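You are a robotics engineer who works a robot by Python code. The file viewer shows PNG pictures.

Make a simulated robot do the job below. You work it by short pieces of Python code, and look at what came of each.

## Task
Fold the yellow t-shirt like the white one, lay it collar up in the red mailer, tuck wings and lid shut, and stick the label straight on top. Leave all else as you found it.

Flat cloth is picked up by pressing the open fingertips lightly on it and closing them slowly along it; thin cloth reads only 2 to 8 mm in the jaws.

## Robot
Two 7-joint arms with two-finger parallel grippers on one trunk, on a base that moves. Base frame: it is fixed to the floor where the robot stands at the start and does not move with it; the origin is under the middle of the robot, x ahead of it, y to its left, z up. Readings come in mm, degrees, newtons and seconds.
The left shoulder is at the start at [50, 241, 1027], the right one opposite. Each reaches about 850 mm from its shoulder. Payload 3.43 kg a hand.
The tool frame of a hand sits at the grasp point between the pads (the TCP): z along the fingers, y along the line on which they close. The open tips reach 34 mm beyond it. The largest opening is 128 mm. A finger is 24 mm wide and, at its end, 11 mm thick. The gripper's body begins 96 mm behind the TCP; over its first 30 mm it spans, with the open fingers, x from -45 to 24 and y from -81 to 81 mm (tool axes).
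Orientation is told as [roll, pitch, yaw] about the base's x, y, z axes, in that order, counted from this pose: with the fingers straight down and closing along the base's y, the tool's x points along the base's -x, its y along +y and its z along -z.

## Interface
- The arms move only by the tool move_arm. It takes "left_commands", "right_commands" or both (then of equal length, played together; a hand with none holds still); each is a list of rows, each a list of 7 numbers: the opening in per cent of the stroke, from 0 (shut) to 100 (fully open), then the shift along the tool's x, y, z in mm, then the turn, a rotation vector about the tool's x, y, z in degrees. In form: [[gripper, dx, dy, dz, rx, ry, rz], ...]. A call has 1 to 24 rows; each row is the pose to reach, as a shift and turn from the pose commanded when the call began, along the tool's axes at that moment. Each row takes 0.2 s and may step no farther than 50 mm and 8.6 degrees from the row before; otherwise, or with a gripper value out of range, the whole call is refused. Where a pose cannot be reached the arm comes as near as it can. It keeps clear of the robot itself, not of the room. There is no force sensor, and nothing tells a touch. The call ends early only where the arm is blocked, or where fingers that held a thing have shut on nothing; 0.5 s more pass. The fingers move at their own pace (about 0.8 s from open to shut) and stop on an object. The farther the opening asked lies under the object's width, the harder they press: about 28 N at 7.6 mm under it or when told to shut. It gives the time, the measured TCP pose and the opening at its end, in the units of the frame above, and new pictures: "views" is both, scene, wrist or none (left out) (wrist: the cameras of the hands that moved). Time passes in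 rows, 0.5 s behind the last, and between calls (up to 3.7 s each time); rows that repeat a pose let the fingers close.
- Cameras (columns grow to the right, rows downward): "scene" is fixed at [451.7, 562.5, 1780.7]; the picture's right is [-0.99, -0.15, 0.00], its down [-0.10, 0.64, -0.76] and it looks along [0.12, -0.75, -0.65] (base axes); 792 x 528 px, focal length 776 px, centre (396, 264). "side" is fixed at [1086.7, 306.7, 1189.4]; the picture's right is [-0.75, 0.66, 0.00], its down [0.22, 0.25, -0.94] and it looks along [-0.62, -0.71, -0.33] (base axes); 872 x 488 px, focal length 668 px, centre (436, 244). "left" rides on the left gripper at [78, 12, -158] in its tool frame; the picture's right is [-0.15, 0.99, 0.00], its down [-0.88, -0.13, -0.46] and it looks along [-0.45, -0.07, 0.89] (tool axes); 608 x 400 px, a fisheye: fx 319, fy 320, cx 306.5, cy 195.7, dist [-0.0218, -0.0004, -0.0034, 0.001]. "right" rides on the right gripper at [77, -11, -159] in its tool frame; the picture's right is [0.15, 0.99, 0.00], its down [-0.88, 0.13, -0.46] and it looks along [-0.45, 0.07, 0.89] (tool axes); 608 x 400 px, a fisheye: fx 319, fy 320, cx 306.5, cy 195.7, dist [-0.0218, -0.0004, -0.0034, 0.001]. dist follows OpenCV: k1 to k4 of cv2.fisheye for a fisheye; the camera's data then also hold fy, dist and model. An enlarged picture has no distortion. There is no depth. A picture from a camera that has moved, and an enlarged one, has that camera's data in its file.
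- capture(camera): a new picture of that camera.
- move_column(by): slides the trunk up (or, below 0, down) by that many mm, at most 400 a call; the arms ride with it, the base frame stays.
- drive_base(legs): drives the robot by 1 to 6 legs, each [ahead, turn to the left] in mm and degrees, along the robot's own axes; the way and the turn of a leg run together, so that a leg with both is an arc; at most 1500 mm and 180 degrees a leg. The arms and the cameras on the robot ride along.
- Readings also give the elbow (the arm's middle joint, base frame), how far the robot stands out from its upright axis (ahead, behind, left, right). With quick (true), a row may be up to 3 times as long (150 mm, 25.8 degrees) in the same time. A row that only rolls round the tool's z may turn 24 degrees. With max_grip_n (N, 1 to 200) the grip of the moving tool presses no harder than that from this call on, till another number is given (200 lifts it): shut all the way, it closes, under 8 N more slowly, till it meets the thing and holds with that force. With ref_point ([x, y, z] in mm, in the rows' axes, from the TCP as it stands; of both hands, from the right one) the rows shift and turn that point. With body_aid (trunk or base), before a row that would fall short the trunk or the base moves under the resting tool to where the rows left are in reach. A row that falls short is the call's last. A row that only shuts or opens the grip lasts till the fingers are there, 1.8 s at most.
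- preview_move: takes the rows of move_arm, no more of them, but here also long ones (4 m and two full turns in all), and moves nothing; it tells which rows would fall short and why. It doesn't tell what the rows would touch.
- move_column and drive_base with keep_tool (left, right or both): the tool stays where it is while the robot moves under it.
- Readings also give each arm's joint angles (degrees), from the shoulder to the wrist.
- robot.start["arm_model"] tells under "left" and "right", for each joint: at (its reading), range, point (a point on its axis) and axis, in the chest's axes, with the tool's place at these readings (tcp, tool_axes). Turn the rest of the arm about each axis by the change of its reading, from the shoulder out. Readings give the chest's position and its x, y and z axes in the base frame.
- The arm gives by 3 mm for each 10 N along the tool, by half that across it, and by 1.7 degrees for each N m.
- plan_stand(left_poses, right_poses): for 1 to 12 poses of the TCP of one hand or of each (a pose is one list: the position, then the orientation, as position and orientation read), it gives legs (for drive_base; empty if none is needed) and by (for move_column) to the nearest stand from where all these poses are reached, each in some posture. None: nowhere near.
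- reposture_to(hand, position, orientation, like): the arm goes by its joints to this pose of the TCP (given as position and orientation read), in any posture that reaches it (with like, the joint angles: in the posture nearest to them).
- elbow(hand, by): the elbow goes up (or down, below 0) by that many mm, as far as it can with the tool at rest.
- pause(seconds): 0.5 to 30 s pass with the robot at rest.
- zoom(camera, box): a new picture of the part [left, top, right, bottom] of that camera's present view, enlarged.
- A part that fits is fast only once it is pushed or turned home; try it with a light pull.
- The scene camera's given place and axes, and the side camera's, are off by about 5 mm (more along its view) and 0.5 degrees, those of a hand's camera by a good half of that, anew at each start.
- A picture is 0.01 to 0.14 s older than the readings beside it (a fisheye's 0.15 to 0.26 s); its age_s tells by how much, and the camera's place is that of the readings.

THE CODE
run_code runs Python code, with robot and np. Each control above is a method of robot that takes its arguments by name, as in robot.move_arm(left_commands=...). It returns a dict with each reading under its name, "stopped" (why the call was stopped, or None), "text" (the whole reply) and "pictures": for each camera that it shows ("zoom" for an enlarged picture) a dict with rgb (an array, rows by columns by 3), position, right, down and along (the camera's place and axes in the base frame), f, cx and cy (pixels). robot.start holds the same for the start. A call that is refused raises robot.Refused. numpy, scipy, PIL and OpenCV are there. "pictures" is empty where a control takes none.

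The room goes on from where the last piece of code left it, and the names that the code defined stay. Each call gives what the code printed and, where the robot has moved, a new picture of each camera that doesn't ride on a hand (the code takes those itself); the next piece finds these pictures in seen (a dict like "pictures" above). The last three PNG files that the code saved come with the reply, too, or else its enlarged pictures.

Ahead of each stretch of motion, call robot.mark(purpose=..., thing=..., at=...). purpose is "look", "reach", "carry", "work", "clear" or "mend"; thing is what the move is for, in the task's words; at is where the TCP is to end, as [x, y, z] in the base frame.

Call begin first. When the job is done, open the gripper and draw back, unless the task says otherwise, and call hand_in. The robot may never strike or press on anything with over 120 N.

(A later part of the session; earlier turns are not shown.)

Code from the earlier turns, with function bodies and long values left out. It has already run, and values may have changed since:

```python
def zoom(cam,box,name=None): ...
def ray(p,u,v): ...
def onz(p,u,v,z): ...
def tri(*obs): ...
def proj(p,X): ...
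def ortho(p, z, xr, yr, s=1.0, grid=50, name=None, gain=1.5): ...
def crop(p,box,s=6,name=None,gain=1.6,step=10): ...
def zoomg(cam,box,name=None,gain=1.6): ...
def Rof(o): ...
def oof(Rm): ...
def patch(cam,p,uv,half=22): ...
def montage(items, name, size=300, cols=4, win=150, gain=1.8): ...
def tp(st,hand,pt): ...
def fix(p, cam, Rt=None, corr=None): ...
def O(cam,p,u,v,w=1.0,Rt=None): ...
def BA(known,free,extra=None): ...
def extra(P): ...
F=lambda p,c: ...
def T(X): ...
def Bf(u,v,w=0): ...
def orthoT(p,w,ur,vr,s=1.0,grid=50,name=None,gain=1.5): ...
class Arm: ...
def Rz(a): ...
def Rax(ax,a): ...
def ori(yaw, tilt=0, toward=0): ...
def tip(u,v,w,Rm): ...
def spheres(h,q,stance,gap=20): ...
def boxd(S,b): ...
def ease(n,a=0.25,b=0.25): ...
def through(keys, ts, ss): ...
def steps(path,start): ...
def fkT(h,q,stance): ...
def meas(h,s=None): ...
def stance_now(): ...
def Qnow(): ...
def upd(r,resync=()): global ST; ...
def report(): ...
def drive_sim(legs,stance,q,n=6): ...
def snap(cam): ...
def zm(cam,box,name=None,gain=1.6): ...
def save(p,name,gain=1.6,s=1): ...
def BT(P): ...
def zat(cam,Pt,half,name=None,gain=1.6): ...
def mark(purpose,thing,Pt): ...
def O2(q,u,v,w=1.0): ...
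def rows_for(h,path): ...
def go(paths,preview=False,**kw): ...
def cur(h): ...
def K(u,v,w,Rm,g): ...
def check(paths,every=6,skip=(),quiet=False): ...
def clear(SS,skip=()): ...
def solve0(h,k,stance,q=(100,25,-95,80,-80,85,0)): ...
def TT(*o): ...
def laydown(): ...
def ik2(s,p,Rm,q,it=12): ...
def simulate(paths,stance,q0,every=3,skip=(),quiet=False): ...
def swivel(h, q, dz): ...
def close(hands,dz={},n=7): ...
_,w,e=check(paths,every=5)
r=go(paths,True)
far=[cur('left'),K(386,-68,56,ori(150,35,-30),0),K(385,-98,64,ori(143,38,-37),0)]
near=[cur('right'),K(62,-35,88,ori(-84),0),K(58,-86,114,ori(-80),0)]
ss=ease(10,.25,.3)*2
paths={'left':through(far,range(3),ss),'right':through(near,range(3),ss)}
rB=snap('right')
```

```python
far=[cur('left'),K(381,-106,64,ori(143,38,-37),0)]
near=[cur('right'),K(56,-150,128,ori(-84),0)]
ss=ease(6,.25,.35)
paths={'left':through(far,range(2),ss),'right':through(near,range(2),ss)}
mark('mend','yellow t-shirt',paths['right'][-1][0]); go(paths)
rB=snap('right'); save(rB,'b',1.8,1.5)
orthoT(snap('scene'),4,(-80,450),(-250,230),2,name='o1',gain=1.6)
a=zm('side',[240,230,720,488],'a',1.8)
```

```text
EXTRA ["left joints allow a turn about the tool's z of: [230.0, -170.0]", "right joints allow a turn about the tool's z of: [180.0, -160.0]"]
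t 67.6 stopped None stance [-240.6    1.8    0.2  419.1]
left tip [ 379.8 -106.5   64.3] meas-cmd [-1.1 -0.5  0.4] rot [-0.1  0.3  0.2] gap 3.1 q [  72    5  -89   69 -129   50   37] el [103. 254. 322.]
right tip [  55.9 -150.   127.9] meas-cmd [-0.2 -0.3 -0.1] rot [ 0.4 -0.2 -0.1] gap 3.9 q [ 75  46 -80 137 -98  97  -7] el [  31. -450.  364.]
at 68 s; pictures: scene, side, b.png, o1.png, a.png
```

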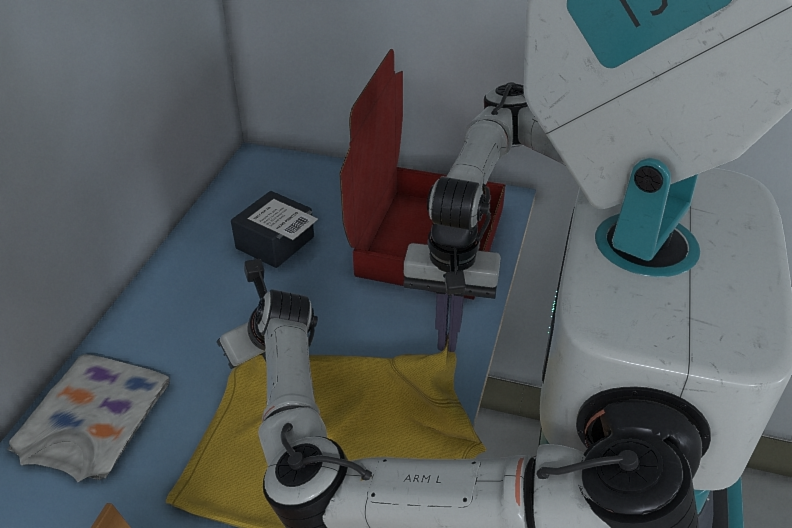

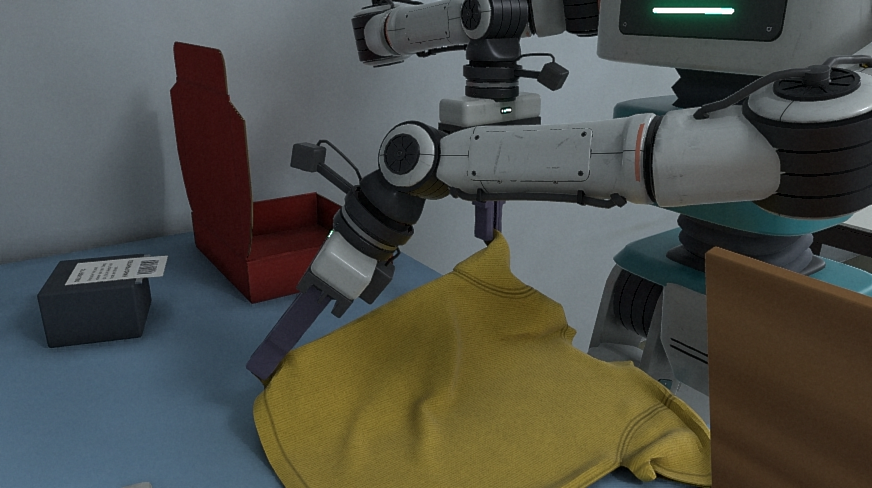

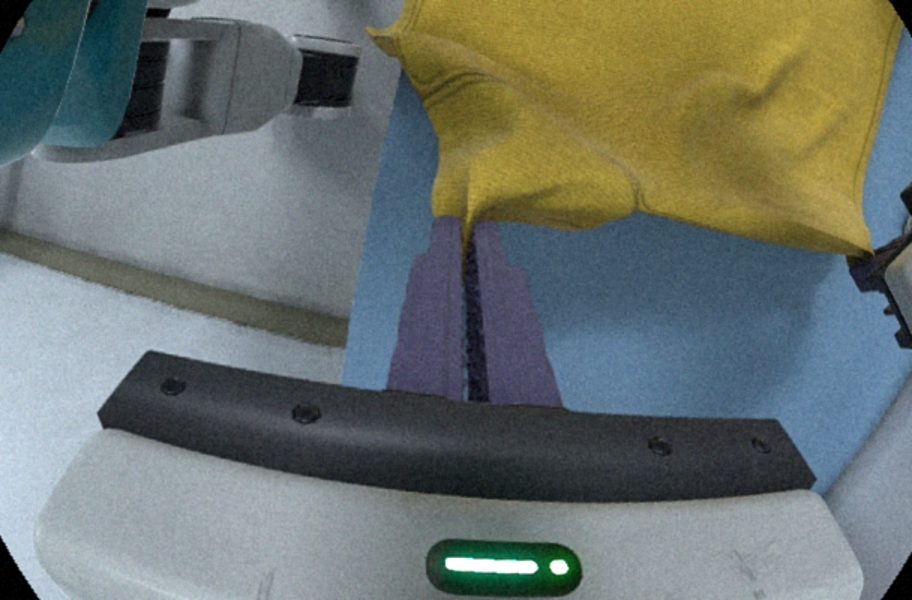

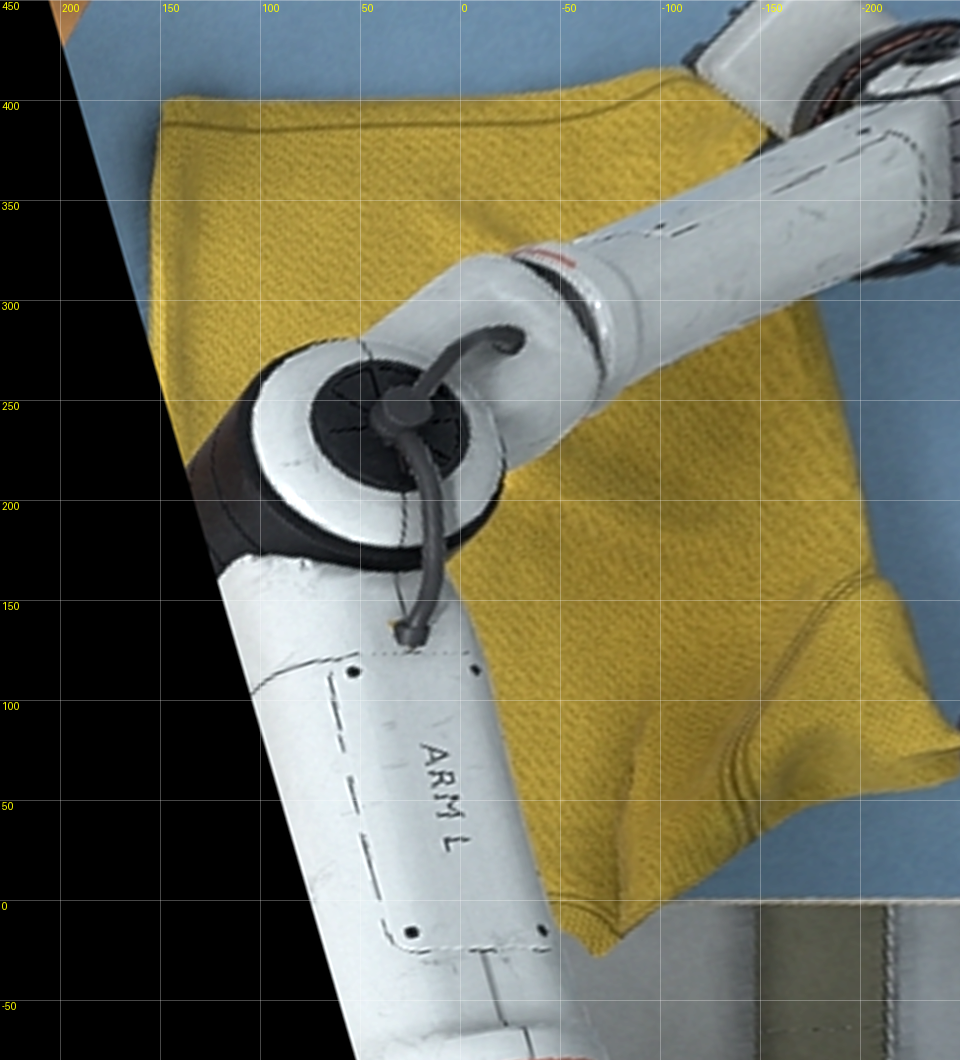

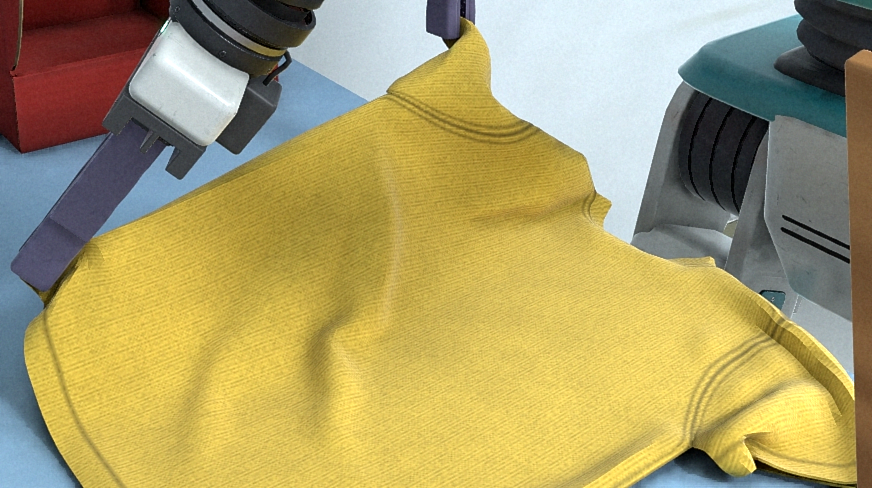

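```python
sc_=snap('scene'); sd_=snap('side')
print('collar R',TT((sc_,483,451),(a,611,203)),'shoulder R',TT((sc_,455,405),(a,533,124)),'armpit',TT((sc_,392,357),(a,390,93)))
Rf=ori(143,38,-37); Rn=ori(-84)
rx=lambda a:Rax([1,0,0],a)
far=[cur('left'),K(383,-118,46,Rf,0),K(384,-94,54,rx(-10)@Rf,0),K(384,-76,48,rx(-18)@Rf,0),K(384,-64,38,rx(-22)@Rf,0)]
near=[cur('right'),K(56,-162,92,Rn,0),K(56,-120,102,rx(-12)@Rn,0),K(56,-82,84,rx(-23)@Rn,0),K(56,-56,54,rx(-30)@Rn,0)]
ss=ease(15,.15,.25)*4
paths={'left':through(far,range(5),ss),'right':through(near,range(5),ss)}
_,w,e=check(paths,every=5); r=go(paths,True)
if 'every row' in r['text'] and w[0]>15:
    mark('work','yellow t-shirt',paths['right'][-1][0]); go(paths)
    rB=snap('right'); save(rB,'b',1.8,1.5)
    orthoT(rB,8,(-80,450),(-200,230),2,name='o1',gain=1.8)
    a=zm('side',[240,270,720,488],'a',1.8)
```

```text
collar R (array([-25.2, -62.5,   7.7]), [0.1, 0.1]) shoulder R (array([ 27.8, -89. ,  71.1]), [2.0, 2.0]) armpit (array([ 133.9, -116. ,  111.8]), [1.6, 1.6])
left 15 max step [11.5  3.2]
right 15 max step [19.5  3.8]
0  l e0/0 q[  71    5  -89   68 -129   50   37] el[103 250 319] r e0/0 q[ 74  47 -80 137 -99  96  -7] el[  29 -452  361] [(70, 'r.body-trunk'), (114, 'l.body-r.body')]
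5  l e0/0 q[  68    9  -88   70 -129   42   36] el[ 96 271 304] r e0/0 q[  73   36  -85  132 -103  103   -1] el[  64 -403  345] [(67, 'r.body-trunk'), (108, 'l.body-r.body')]
10  l e0/0 q[  63   19  -86   74 -124   28   31] el[ 75 325 282] r e0/0 q[  74    7  -94  110 -101  114    9] el[ 107 -259  331] [(67, 'r.body-trunk'), (86, 'l.wrist-r.body')]
14  l e0/0 q[  61   21  -86   73 -119   23   28] el[ 69 334 277] r e0/0 q[  72    0  -98  100 -103  115    8] el[ 103 -216  318] [(67, 'r.body-trunk'), (76, 'l.fore-r.body')]
worst (67, 'r.body-trunk') ik err 0.1
preview: every row is in reach
EXTRA ["left joints allow a turn about the tool's z of: [270.0, -190.0]", "right joints allow a turn about the tool's z of: [160.0, -180.0]"]
t 71.7 stopped None stance [-240.9    1.6    0.2  419.7]
left tip [383.2 -63.6  38.5] meas-cmd [-0.8  0.4  0.5] rot [ 0.1 -0.1  0. ] gap 3.1 q [  62   21  -88   74 -120   22   29] el [ 70. 335. 280.]
right tip [ 55.8 -55.7  55. ] meas-cmd [-0.1  0.1  1.2] rot [ 0.4  0.1 -0.2] gap 3.9 q [  88   -5 -113  100  -88   97   10] el [ 117. -194.  402.]
at 72 s; pictures: scene, side, b.png, o1.png, a.png
```

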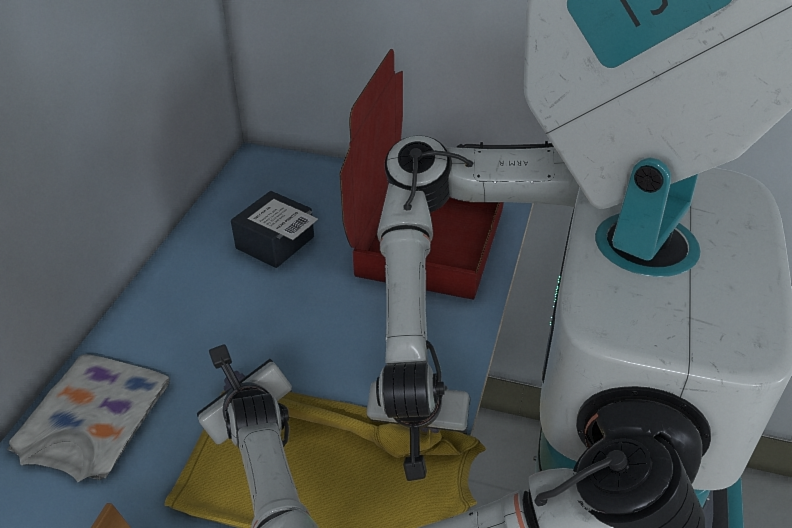

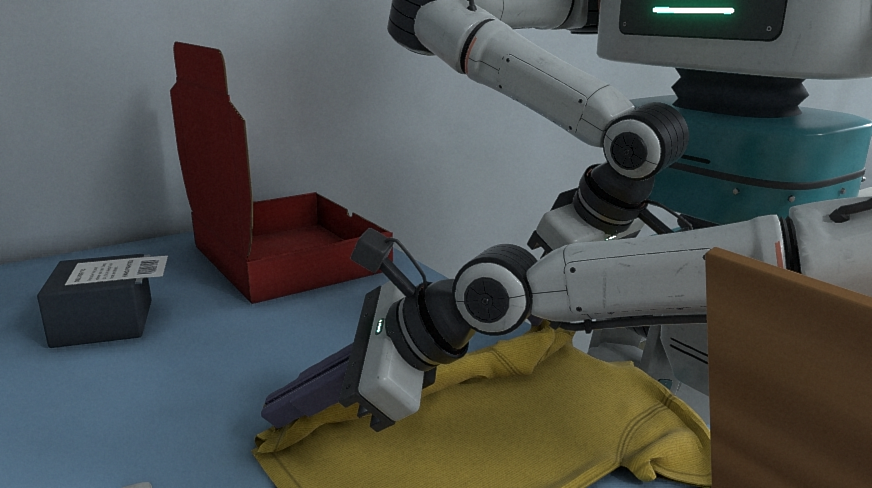

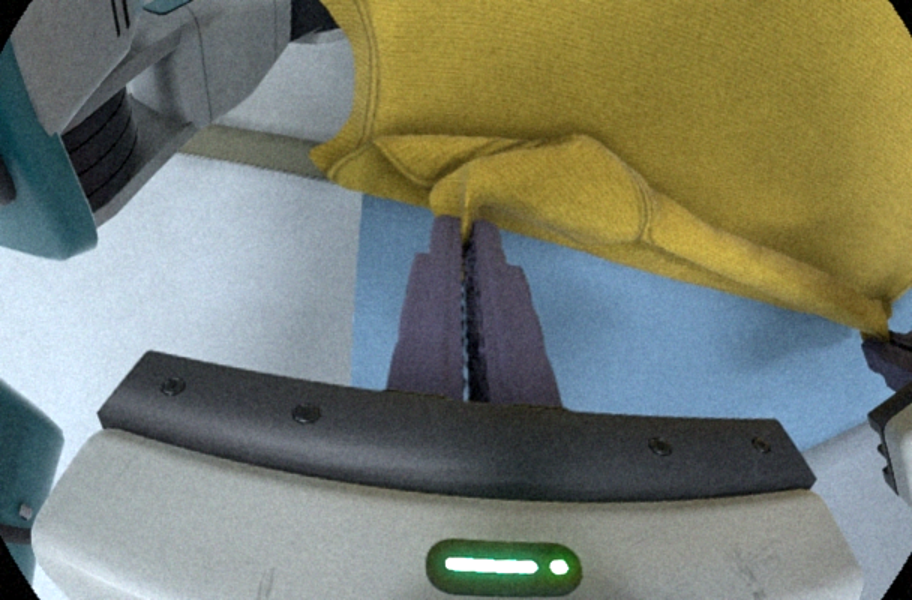

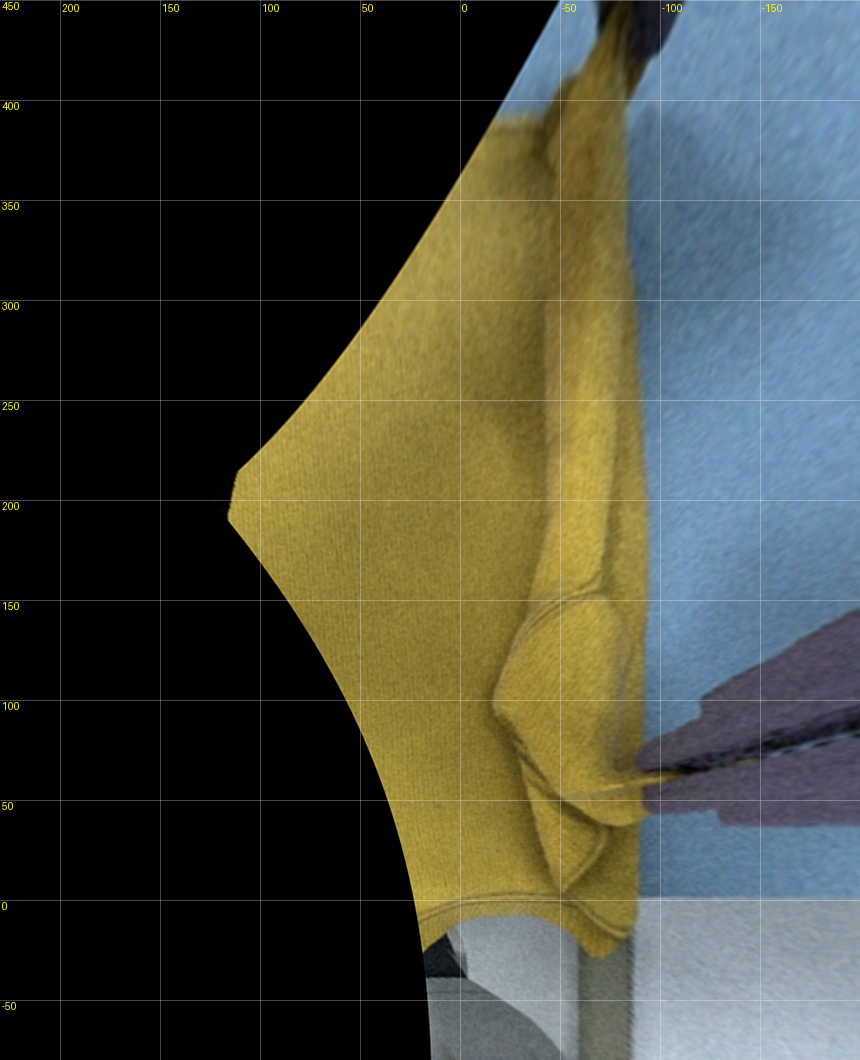

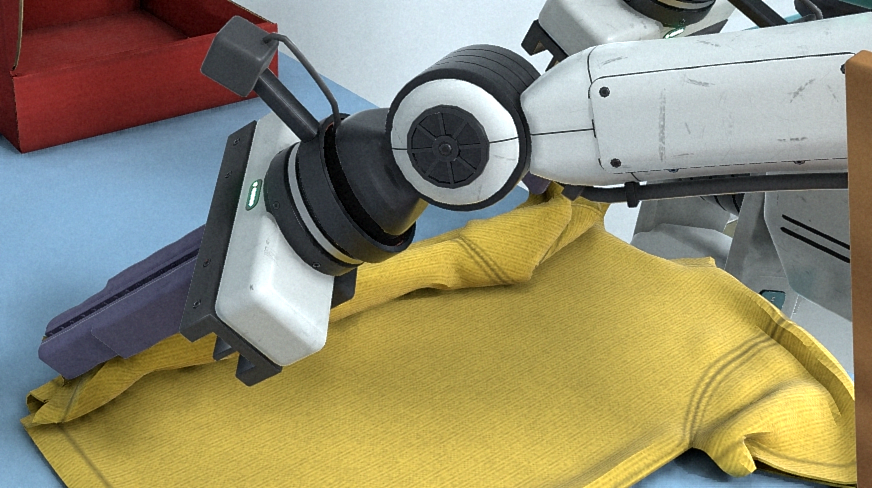

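```python
far=[cur('left'),K(385,-60,36,rx(-22)@Rf,0),K(386,-54,34,rx(-20)@Rf,0)]
near=[cur('right'),K(54,-40,56,rx(-12)@ori(-10),0),K(58,2,44,ori(66),0)]
ss=ease(22,.1,.1)*2
paths={'left':through(far,range(3),ss),'right':through(near,range(3),ss)}
_,w,e=check(paths,every=5); r=go(paths,True)
if 'every row' in r['text'] and w[0]>15:
    mark('work','yellow t-shirt',paths['right'][-1][0]); go(paths)
    rB=snap('right'); save(rB,'b',1.8,1.5)
    orthoT(snap('scene'),8,(-80,450),(-200,230),2,name='o1',gain=1.6)
    a=zm('side',[240,270,720,488],'a',1.8)
```

```text
left 22 max step [0.6 0.2]
right 22 max step [4.9 7.5]
0  l e0/0 q[  62   21  -88   73 -119   22   29] el[ 71 334 281] r e0/0 q[  88   -5 -113  101  -88   96    7] el[ 117 -195  403] [(66, 'r.body-trunk'), (77, 'l.fore-r.body')]
5  l e0/0 q[  62   21  -88   73 -118   22   28] el[ 71 335 281] r e0/0 q[  90    1 -111  110  -93   91  -25] el[ 120 -225  413] [(48, 'r.cam-trunk'), (82, 'l.body-table')]
10  l e0/0 q[  62   21  -88   73 -118   21   28] el[ 71 336 282] r e0/0 q[  90    8 -109  114  -94   84  -63] el[ 120 -262  414] [(37, 'r.cam-trunk'), (81, 'l.body-table')]
15  l e0/0 q[  62   21  -88   73 -118   22   28] el[ 71 336 283] r e0/0 q[  91    9 -110  117  -98   78  -98] el[ 119 -271  418] [(47, 'r.cam-trunk'), (82, 'l.body-table')]
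20  l e0/0 q[  63   21  -88   73 -119   23   28] el[ 72 337 284] r e0/0 q[  90   10 -111  115  -99   72 -136] el[ 118 -275  415] [(74, 'r.body-trunk'), (83, 'l.body-table')]
21  l e0/0 q[  63   21  -88   73 -119   23   28] el[ 72 337 285] r e0/0 q[  90   10 -111  115  -99   71 -140] el[ 118 -275  414] [(74, 'r.body-trunk'), (83, 'l.body-table')]
worst (35, 'r.cam-trunk') ik err 0.0
preview: every row is in reach
EXTRA ["left joints allow a turn about the tool's z of: [270.0, -200.0]", "right joints allow a turn about the tool's z of: [330.0, -30.0]"]
t 76.9 stopped None stance [-240.6    1.7    0.2  419.4]
left tip [384.3 -54.   34. ] meas-cmd [-1.7  0.   0. ] rot [ 0.1 -0.  -0.1] gap 3.1 q [  62   21  -88   74 -120   24   29] el [ 71. 338. 284.]
right tip [59.3  2.1 44.4] meas-cmd [ 1.1 -0.   0.4] rot [ 0.2 -0.2  0.2] gap 4.1 q [  90   11 -110  115  -99   72 -140] el [ 118. -277.  410.]
at 77 s; pictures: scene, side, b.png, o1.png, a.png
```

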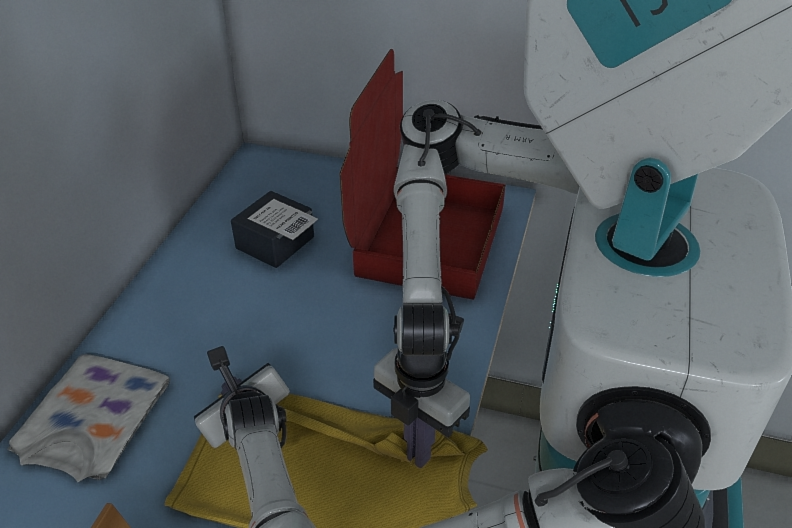

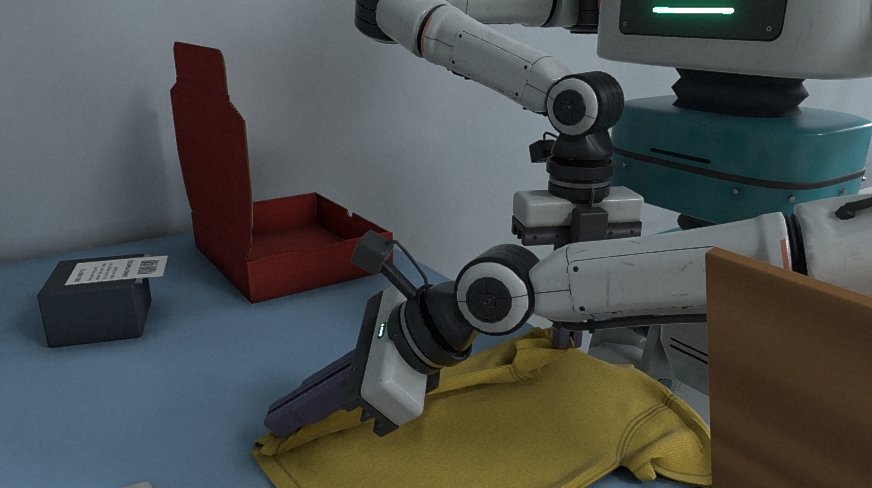

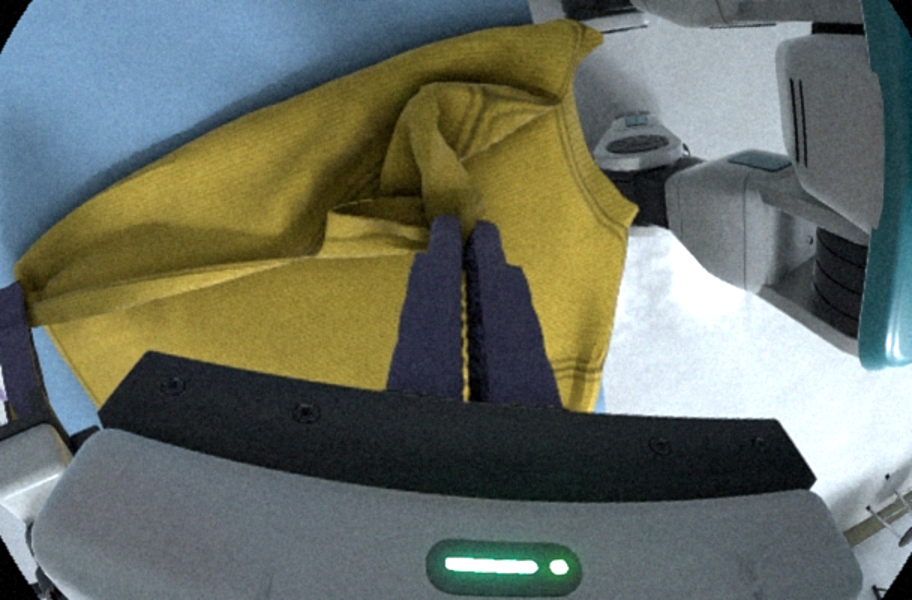

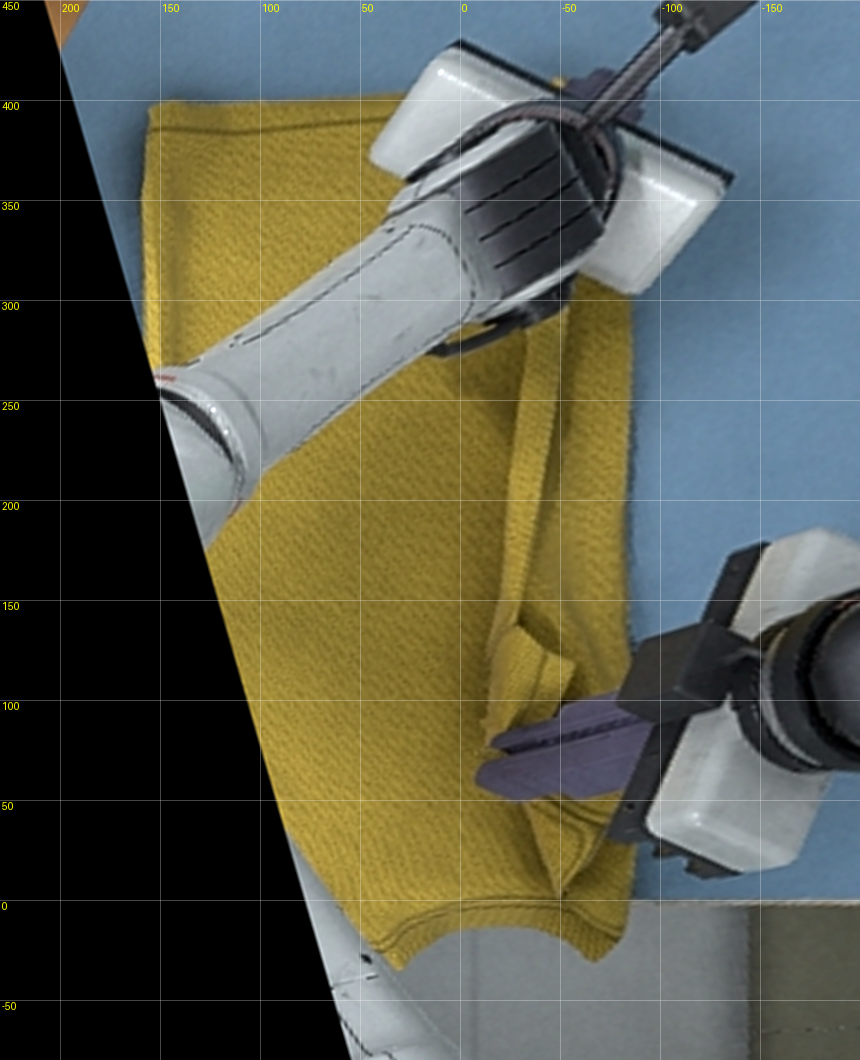

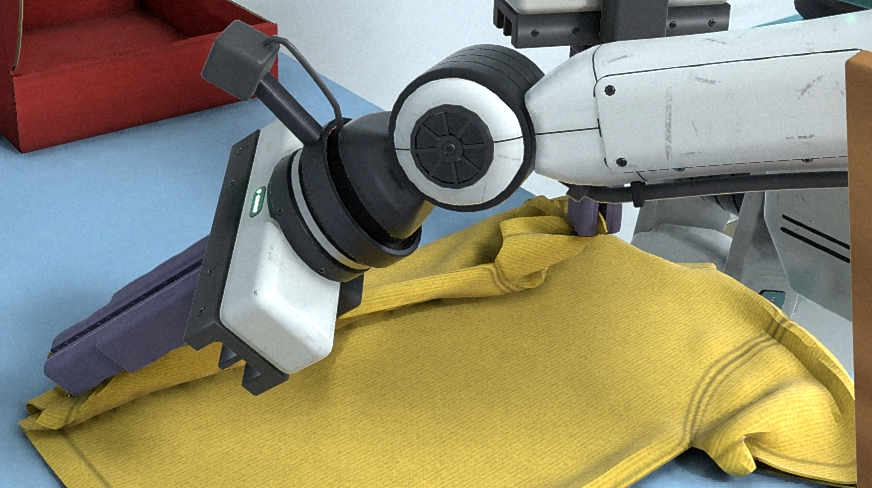

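```python
p,Rm,g=cur('left'); z=Rm[:,2]
far=[(p+[-5,2,0],Rm,10),(p+[-6,6,0],Rm,22),(p+[-6,16,1],Rm,28),(p+[-10,32,6],Rm,30),(p+[-20,50,18],Rm,32),(p+[-32,64,36],Rm,34),(p+[-44,74,54],Rm,36),(p+[-52,80,66],Rm,38),(p+[-55,82,70],Rm,40)]
near=[cur('right')]*2+through([cur('right'),K(70,44,36,ori(66),0)],[0,1],ease(7,.3,.35))
paths={'left':far,'right':near}
_,w,e=check(paths,every=4); r=go(paths,True)
if 'every row' in r['text'] and w[0]>15:
    mark('work','yellow t-shirt',paths['right'][-1][0]); go(paths)
    rB=snap('right'); save(rB,'b',1.8,1.5); save(snap('left'),'c',1.6,1.5)
    a=zm('side',[240,270,720,488],'a',1.8)
```

```text
left 9 max step [25.8  0. ]
right 9 max step [8.9 0. ]
0  l e0/0 q[  62   22  -88   75 -121   24   30] el[ 69 342 282] r e0/0 q[  90   10 -110  115  -99   72 -140] el[ 118 -276  410] [(73, 'r.body-trunk'), (83, 'l.body-table')]
4  l e0/0 q[  63   32  -88   85 -119   24   29] el[ 53 390 296] r e0/0 q[  89    7 -110  111  -99   72 -141] el[ 120 -260  406] [(78, 'r.body-trunk'), (88, 'l.body-r.body')]
8  l e0/0 q[  65   42  -85  101 -122   30   35] el[ 29 438 319] r e0/0 q[  88    3 -109  106  -98   72 -142] el[ 120 -237  400] [(58, 'l.body-r.body'), (86, 'r.body-trunk')]
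worst (58, 'l.body-r.body') ik err 0.0
preview: every row is in reach
EXTRA ["left joints allow a turn about the tool's z of: [270.0, -190.0]", "right joints allow a turn about the tool's z of: [330.0, -30.0]"]
t 79.3 stopped None stance [-240.6    1.7    0.2  419.6]
left tip [330.9  28.  104.5] meas-cmd [-0.2 -0.2  0.6] rot [0.2 0.3 0.3] gap 39.8 q [  65   42  -84  101 -122   31   35] el [ 29. 437. 318.]
right tip [68.9 44.1 35.9] meas-cmd [-0.9 -0.  -0.1] rot [0.2 0.2 0.2] gap 3.7 q [  88    3 -109  106  -98   72 -142] el [ 120. -238.  400.]
at 79 s; pictures: scene, side, b.png, c.png, a.png
```

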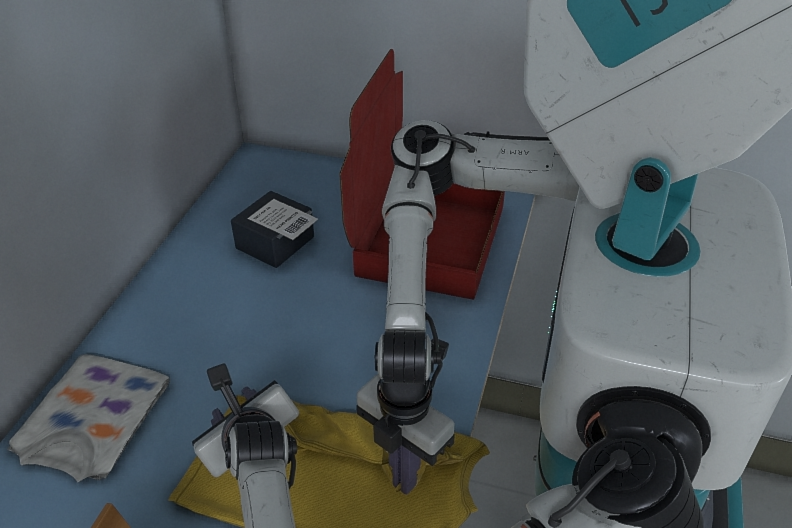

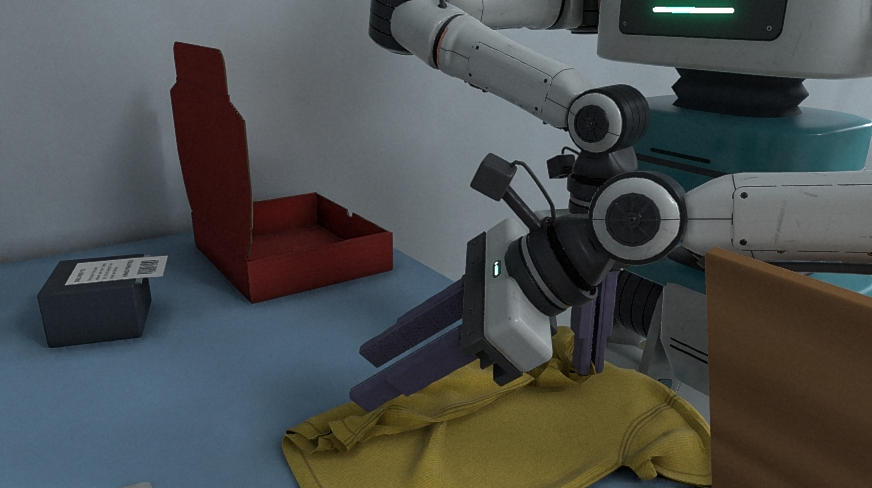

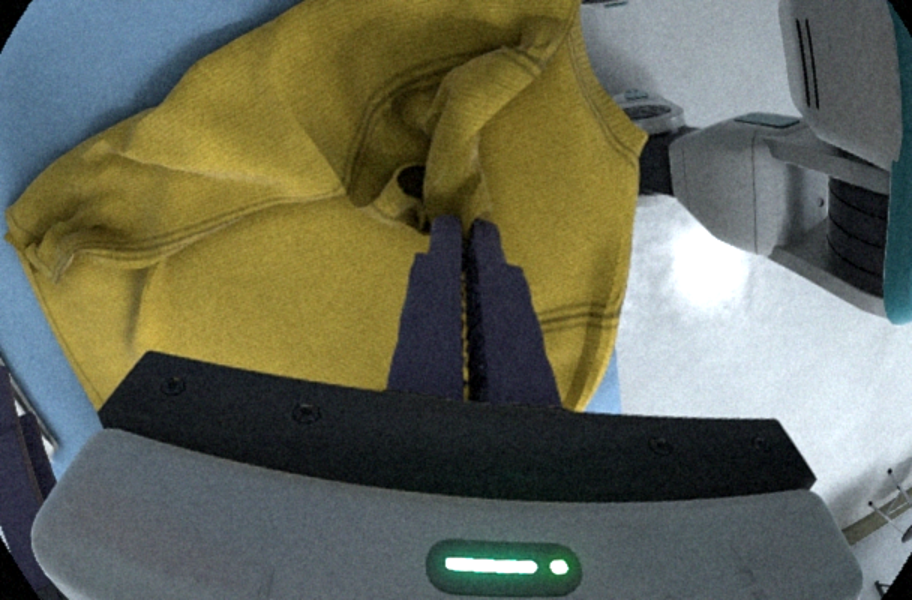

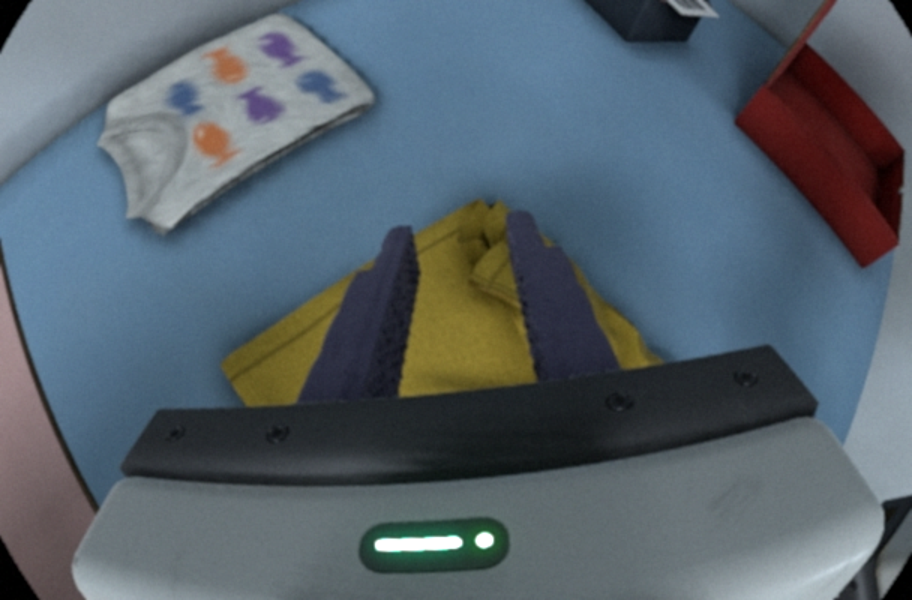

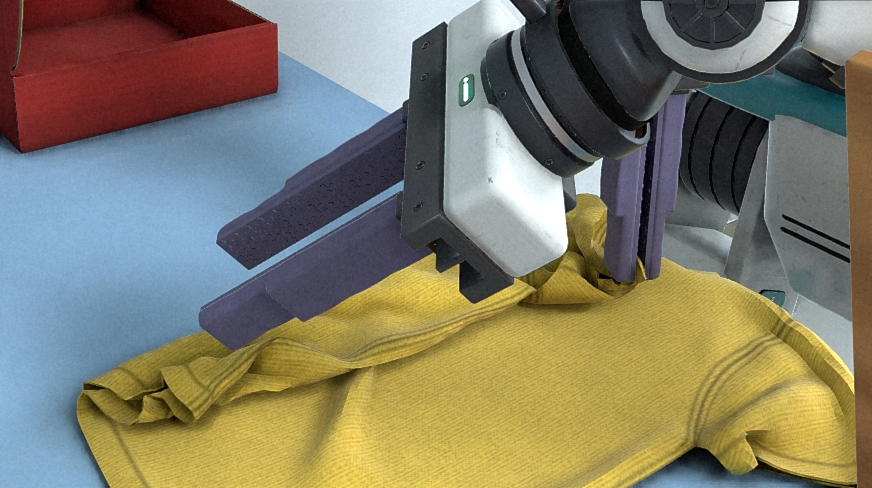

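```python
p,Rm,g=cur('right')
near=[(p+[0,2,10],Rm,0),(p+[0,4,18],Rm,16),(p+[0,5,22],Rm,32),(p+[0,6,28],Rm,42),(p+[0,6,42],Rm,42),(p+[2,4,62],Rm,42),(p+[4,2,80],Rm,42),(p+[5,0,88],Rm,42)]
paths={'right':near}
_,w,e=check(paths,every=4); r=go(paths,True)
if 'every row' in r['text'] and w[0]>15:
    mark('clear','yellow t-shirt',paths['right'][-1][0]); go(paths)
    rB=snap('right'); save(rB,'b',1.8,1.5); orthoT(rB,8,(-80,450),(-200,230),2,name='o1',gain=1.8)
    a=zm('side',[240,270,720,488],'a',1.8)
```

```text
right 8 max step [20.2  0. ]
0  r e0/0 q[  89    3 -108  106  -97   73 -142] el[ 120 -236  406] [(55, 'l.body-r.body'), (86, 'r.body-trunk')]
4  r e0/0 q[  92    3 -105  107  -93   76 -142] el[ 121 -237  423] [(53, 'l.body-r.body'), (86, 'r.body-trunk')]
7  r e0/0 q[  96    5 -100  109  -87   79 -143] el[ 119 -248  449] [(61, 'l.body-r.body'), (91, 'r.body-trunk')]
worst (53, 'l.body-r.body') ik err 0.0
preview: every row is in reach
EXTRA ["right joints allow a turn about the tool's z of: [330.0, -20.0]"]
t 81.3 stopped None stance [-240.6    1.7    0.2  419.6]
left tip [330.7  28.1 104.3] meas-cmd [-0.3 -0.1  0.4] rot [0.2 0.3 0.3] gap 39.8 q [  65   42  -85  101 -122   31   35] el [ 29. 437. 320.]
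right tip [ 75.2  43.5 124.4] meas-cmd [ 0.2 -0.5  0.4] rot [0.  0.  0.1] gap 42.3 q [  97    5 -100  109  -87   79 -144] el [ 119. -249.  452.]
at 81 s; pictures: scene, side, b.png, o1.png, a.png
```

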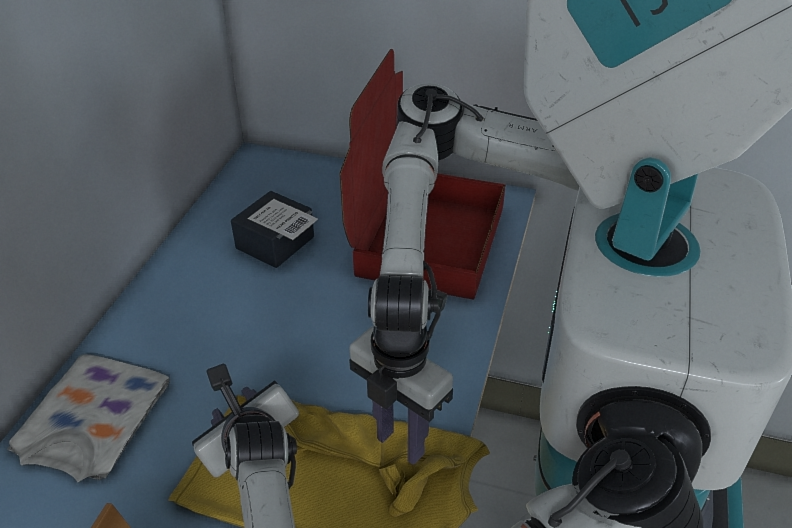

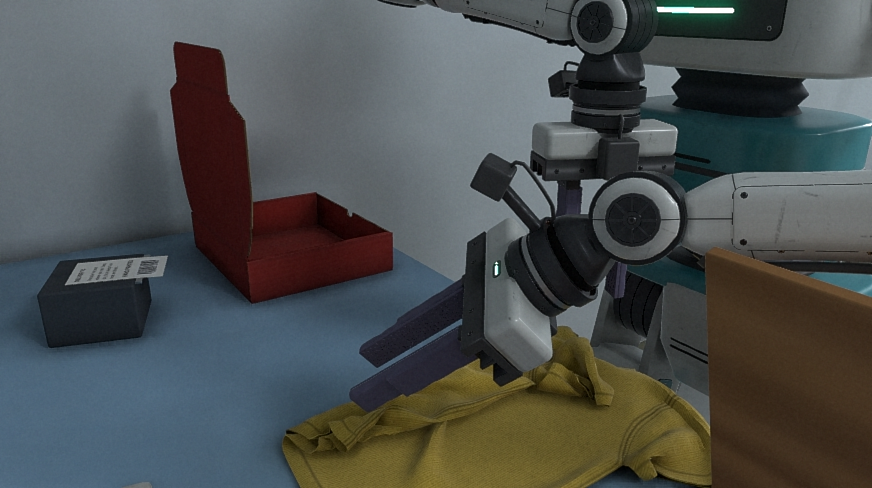

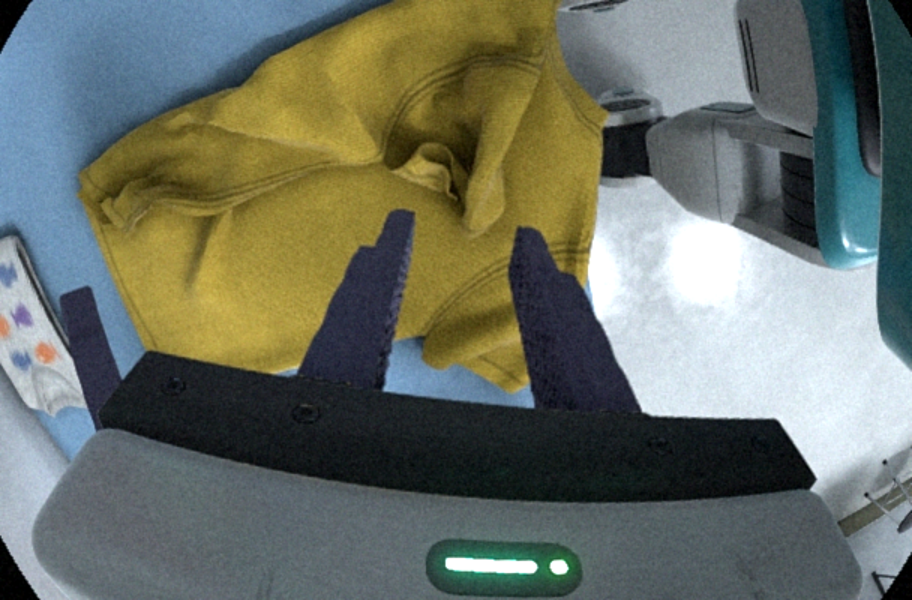

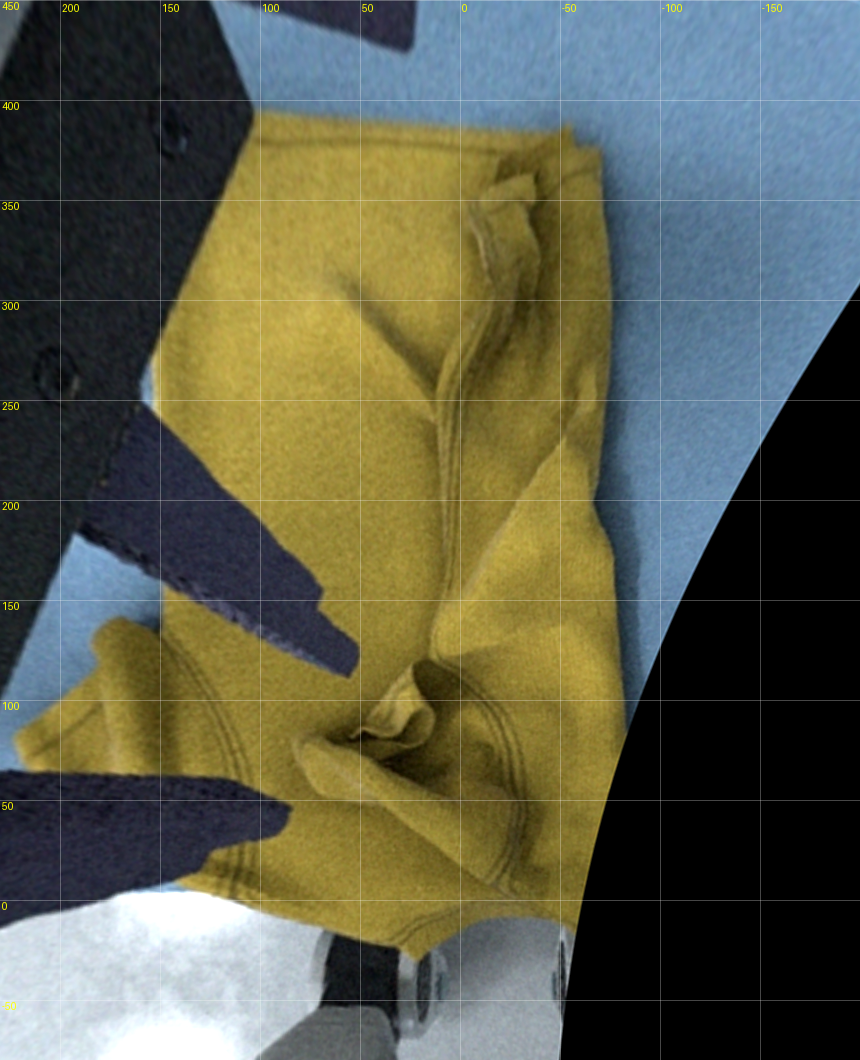

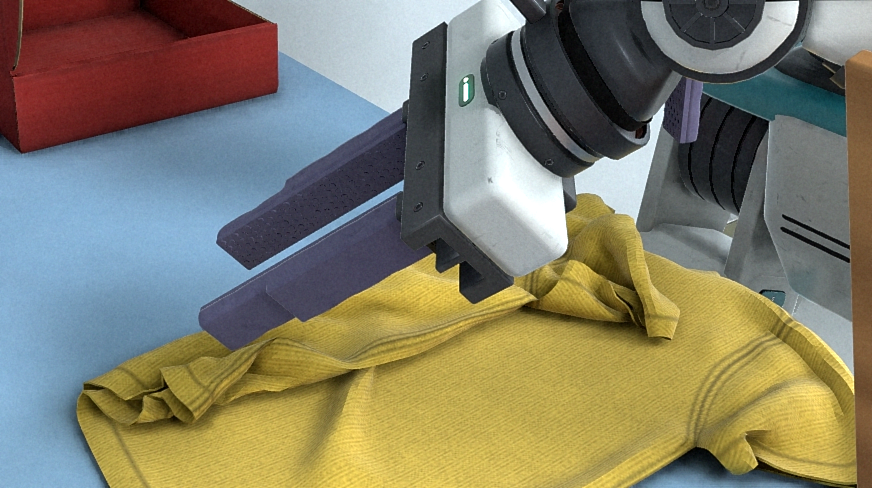

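```python
a=zat('side',[350,-25,15],50,'a',1.7); b=zat('right',[60,20,15],70,'b',1.9); c=zat('left',[350,-25,15],60,'c',1.6)
```

```text
at 81 s; pictures: a.png, b.png, c.png
```

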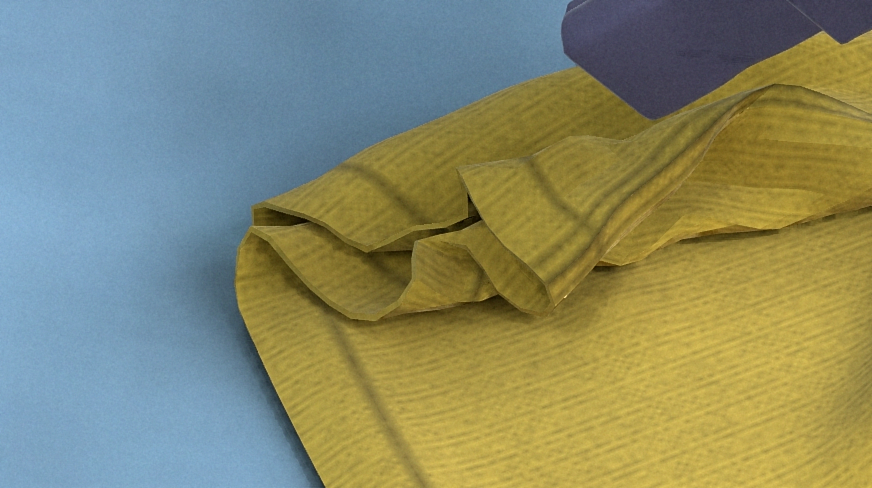

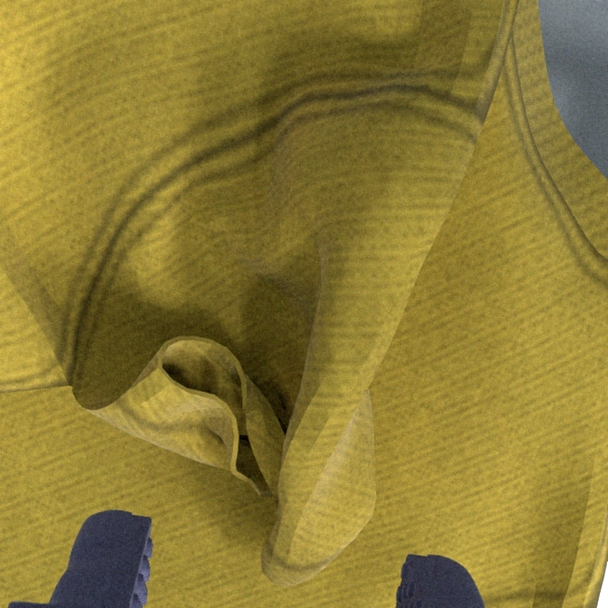

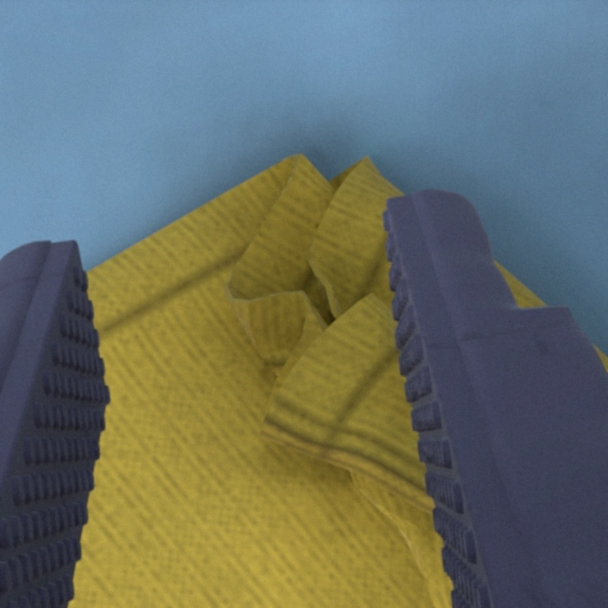

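```python
d=zat('right',[345,-25,15],42,'d',1.9); e_=zat('scene',[60,10,15],50,'e',1.7); f=zat('side',[60,20,20],50,'f',1.7)
```

```text
at 81 s; pictures: d.png, e.png, f.png
```

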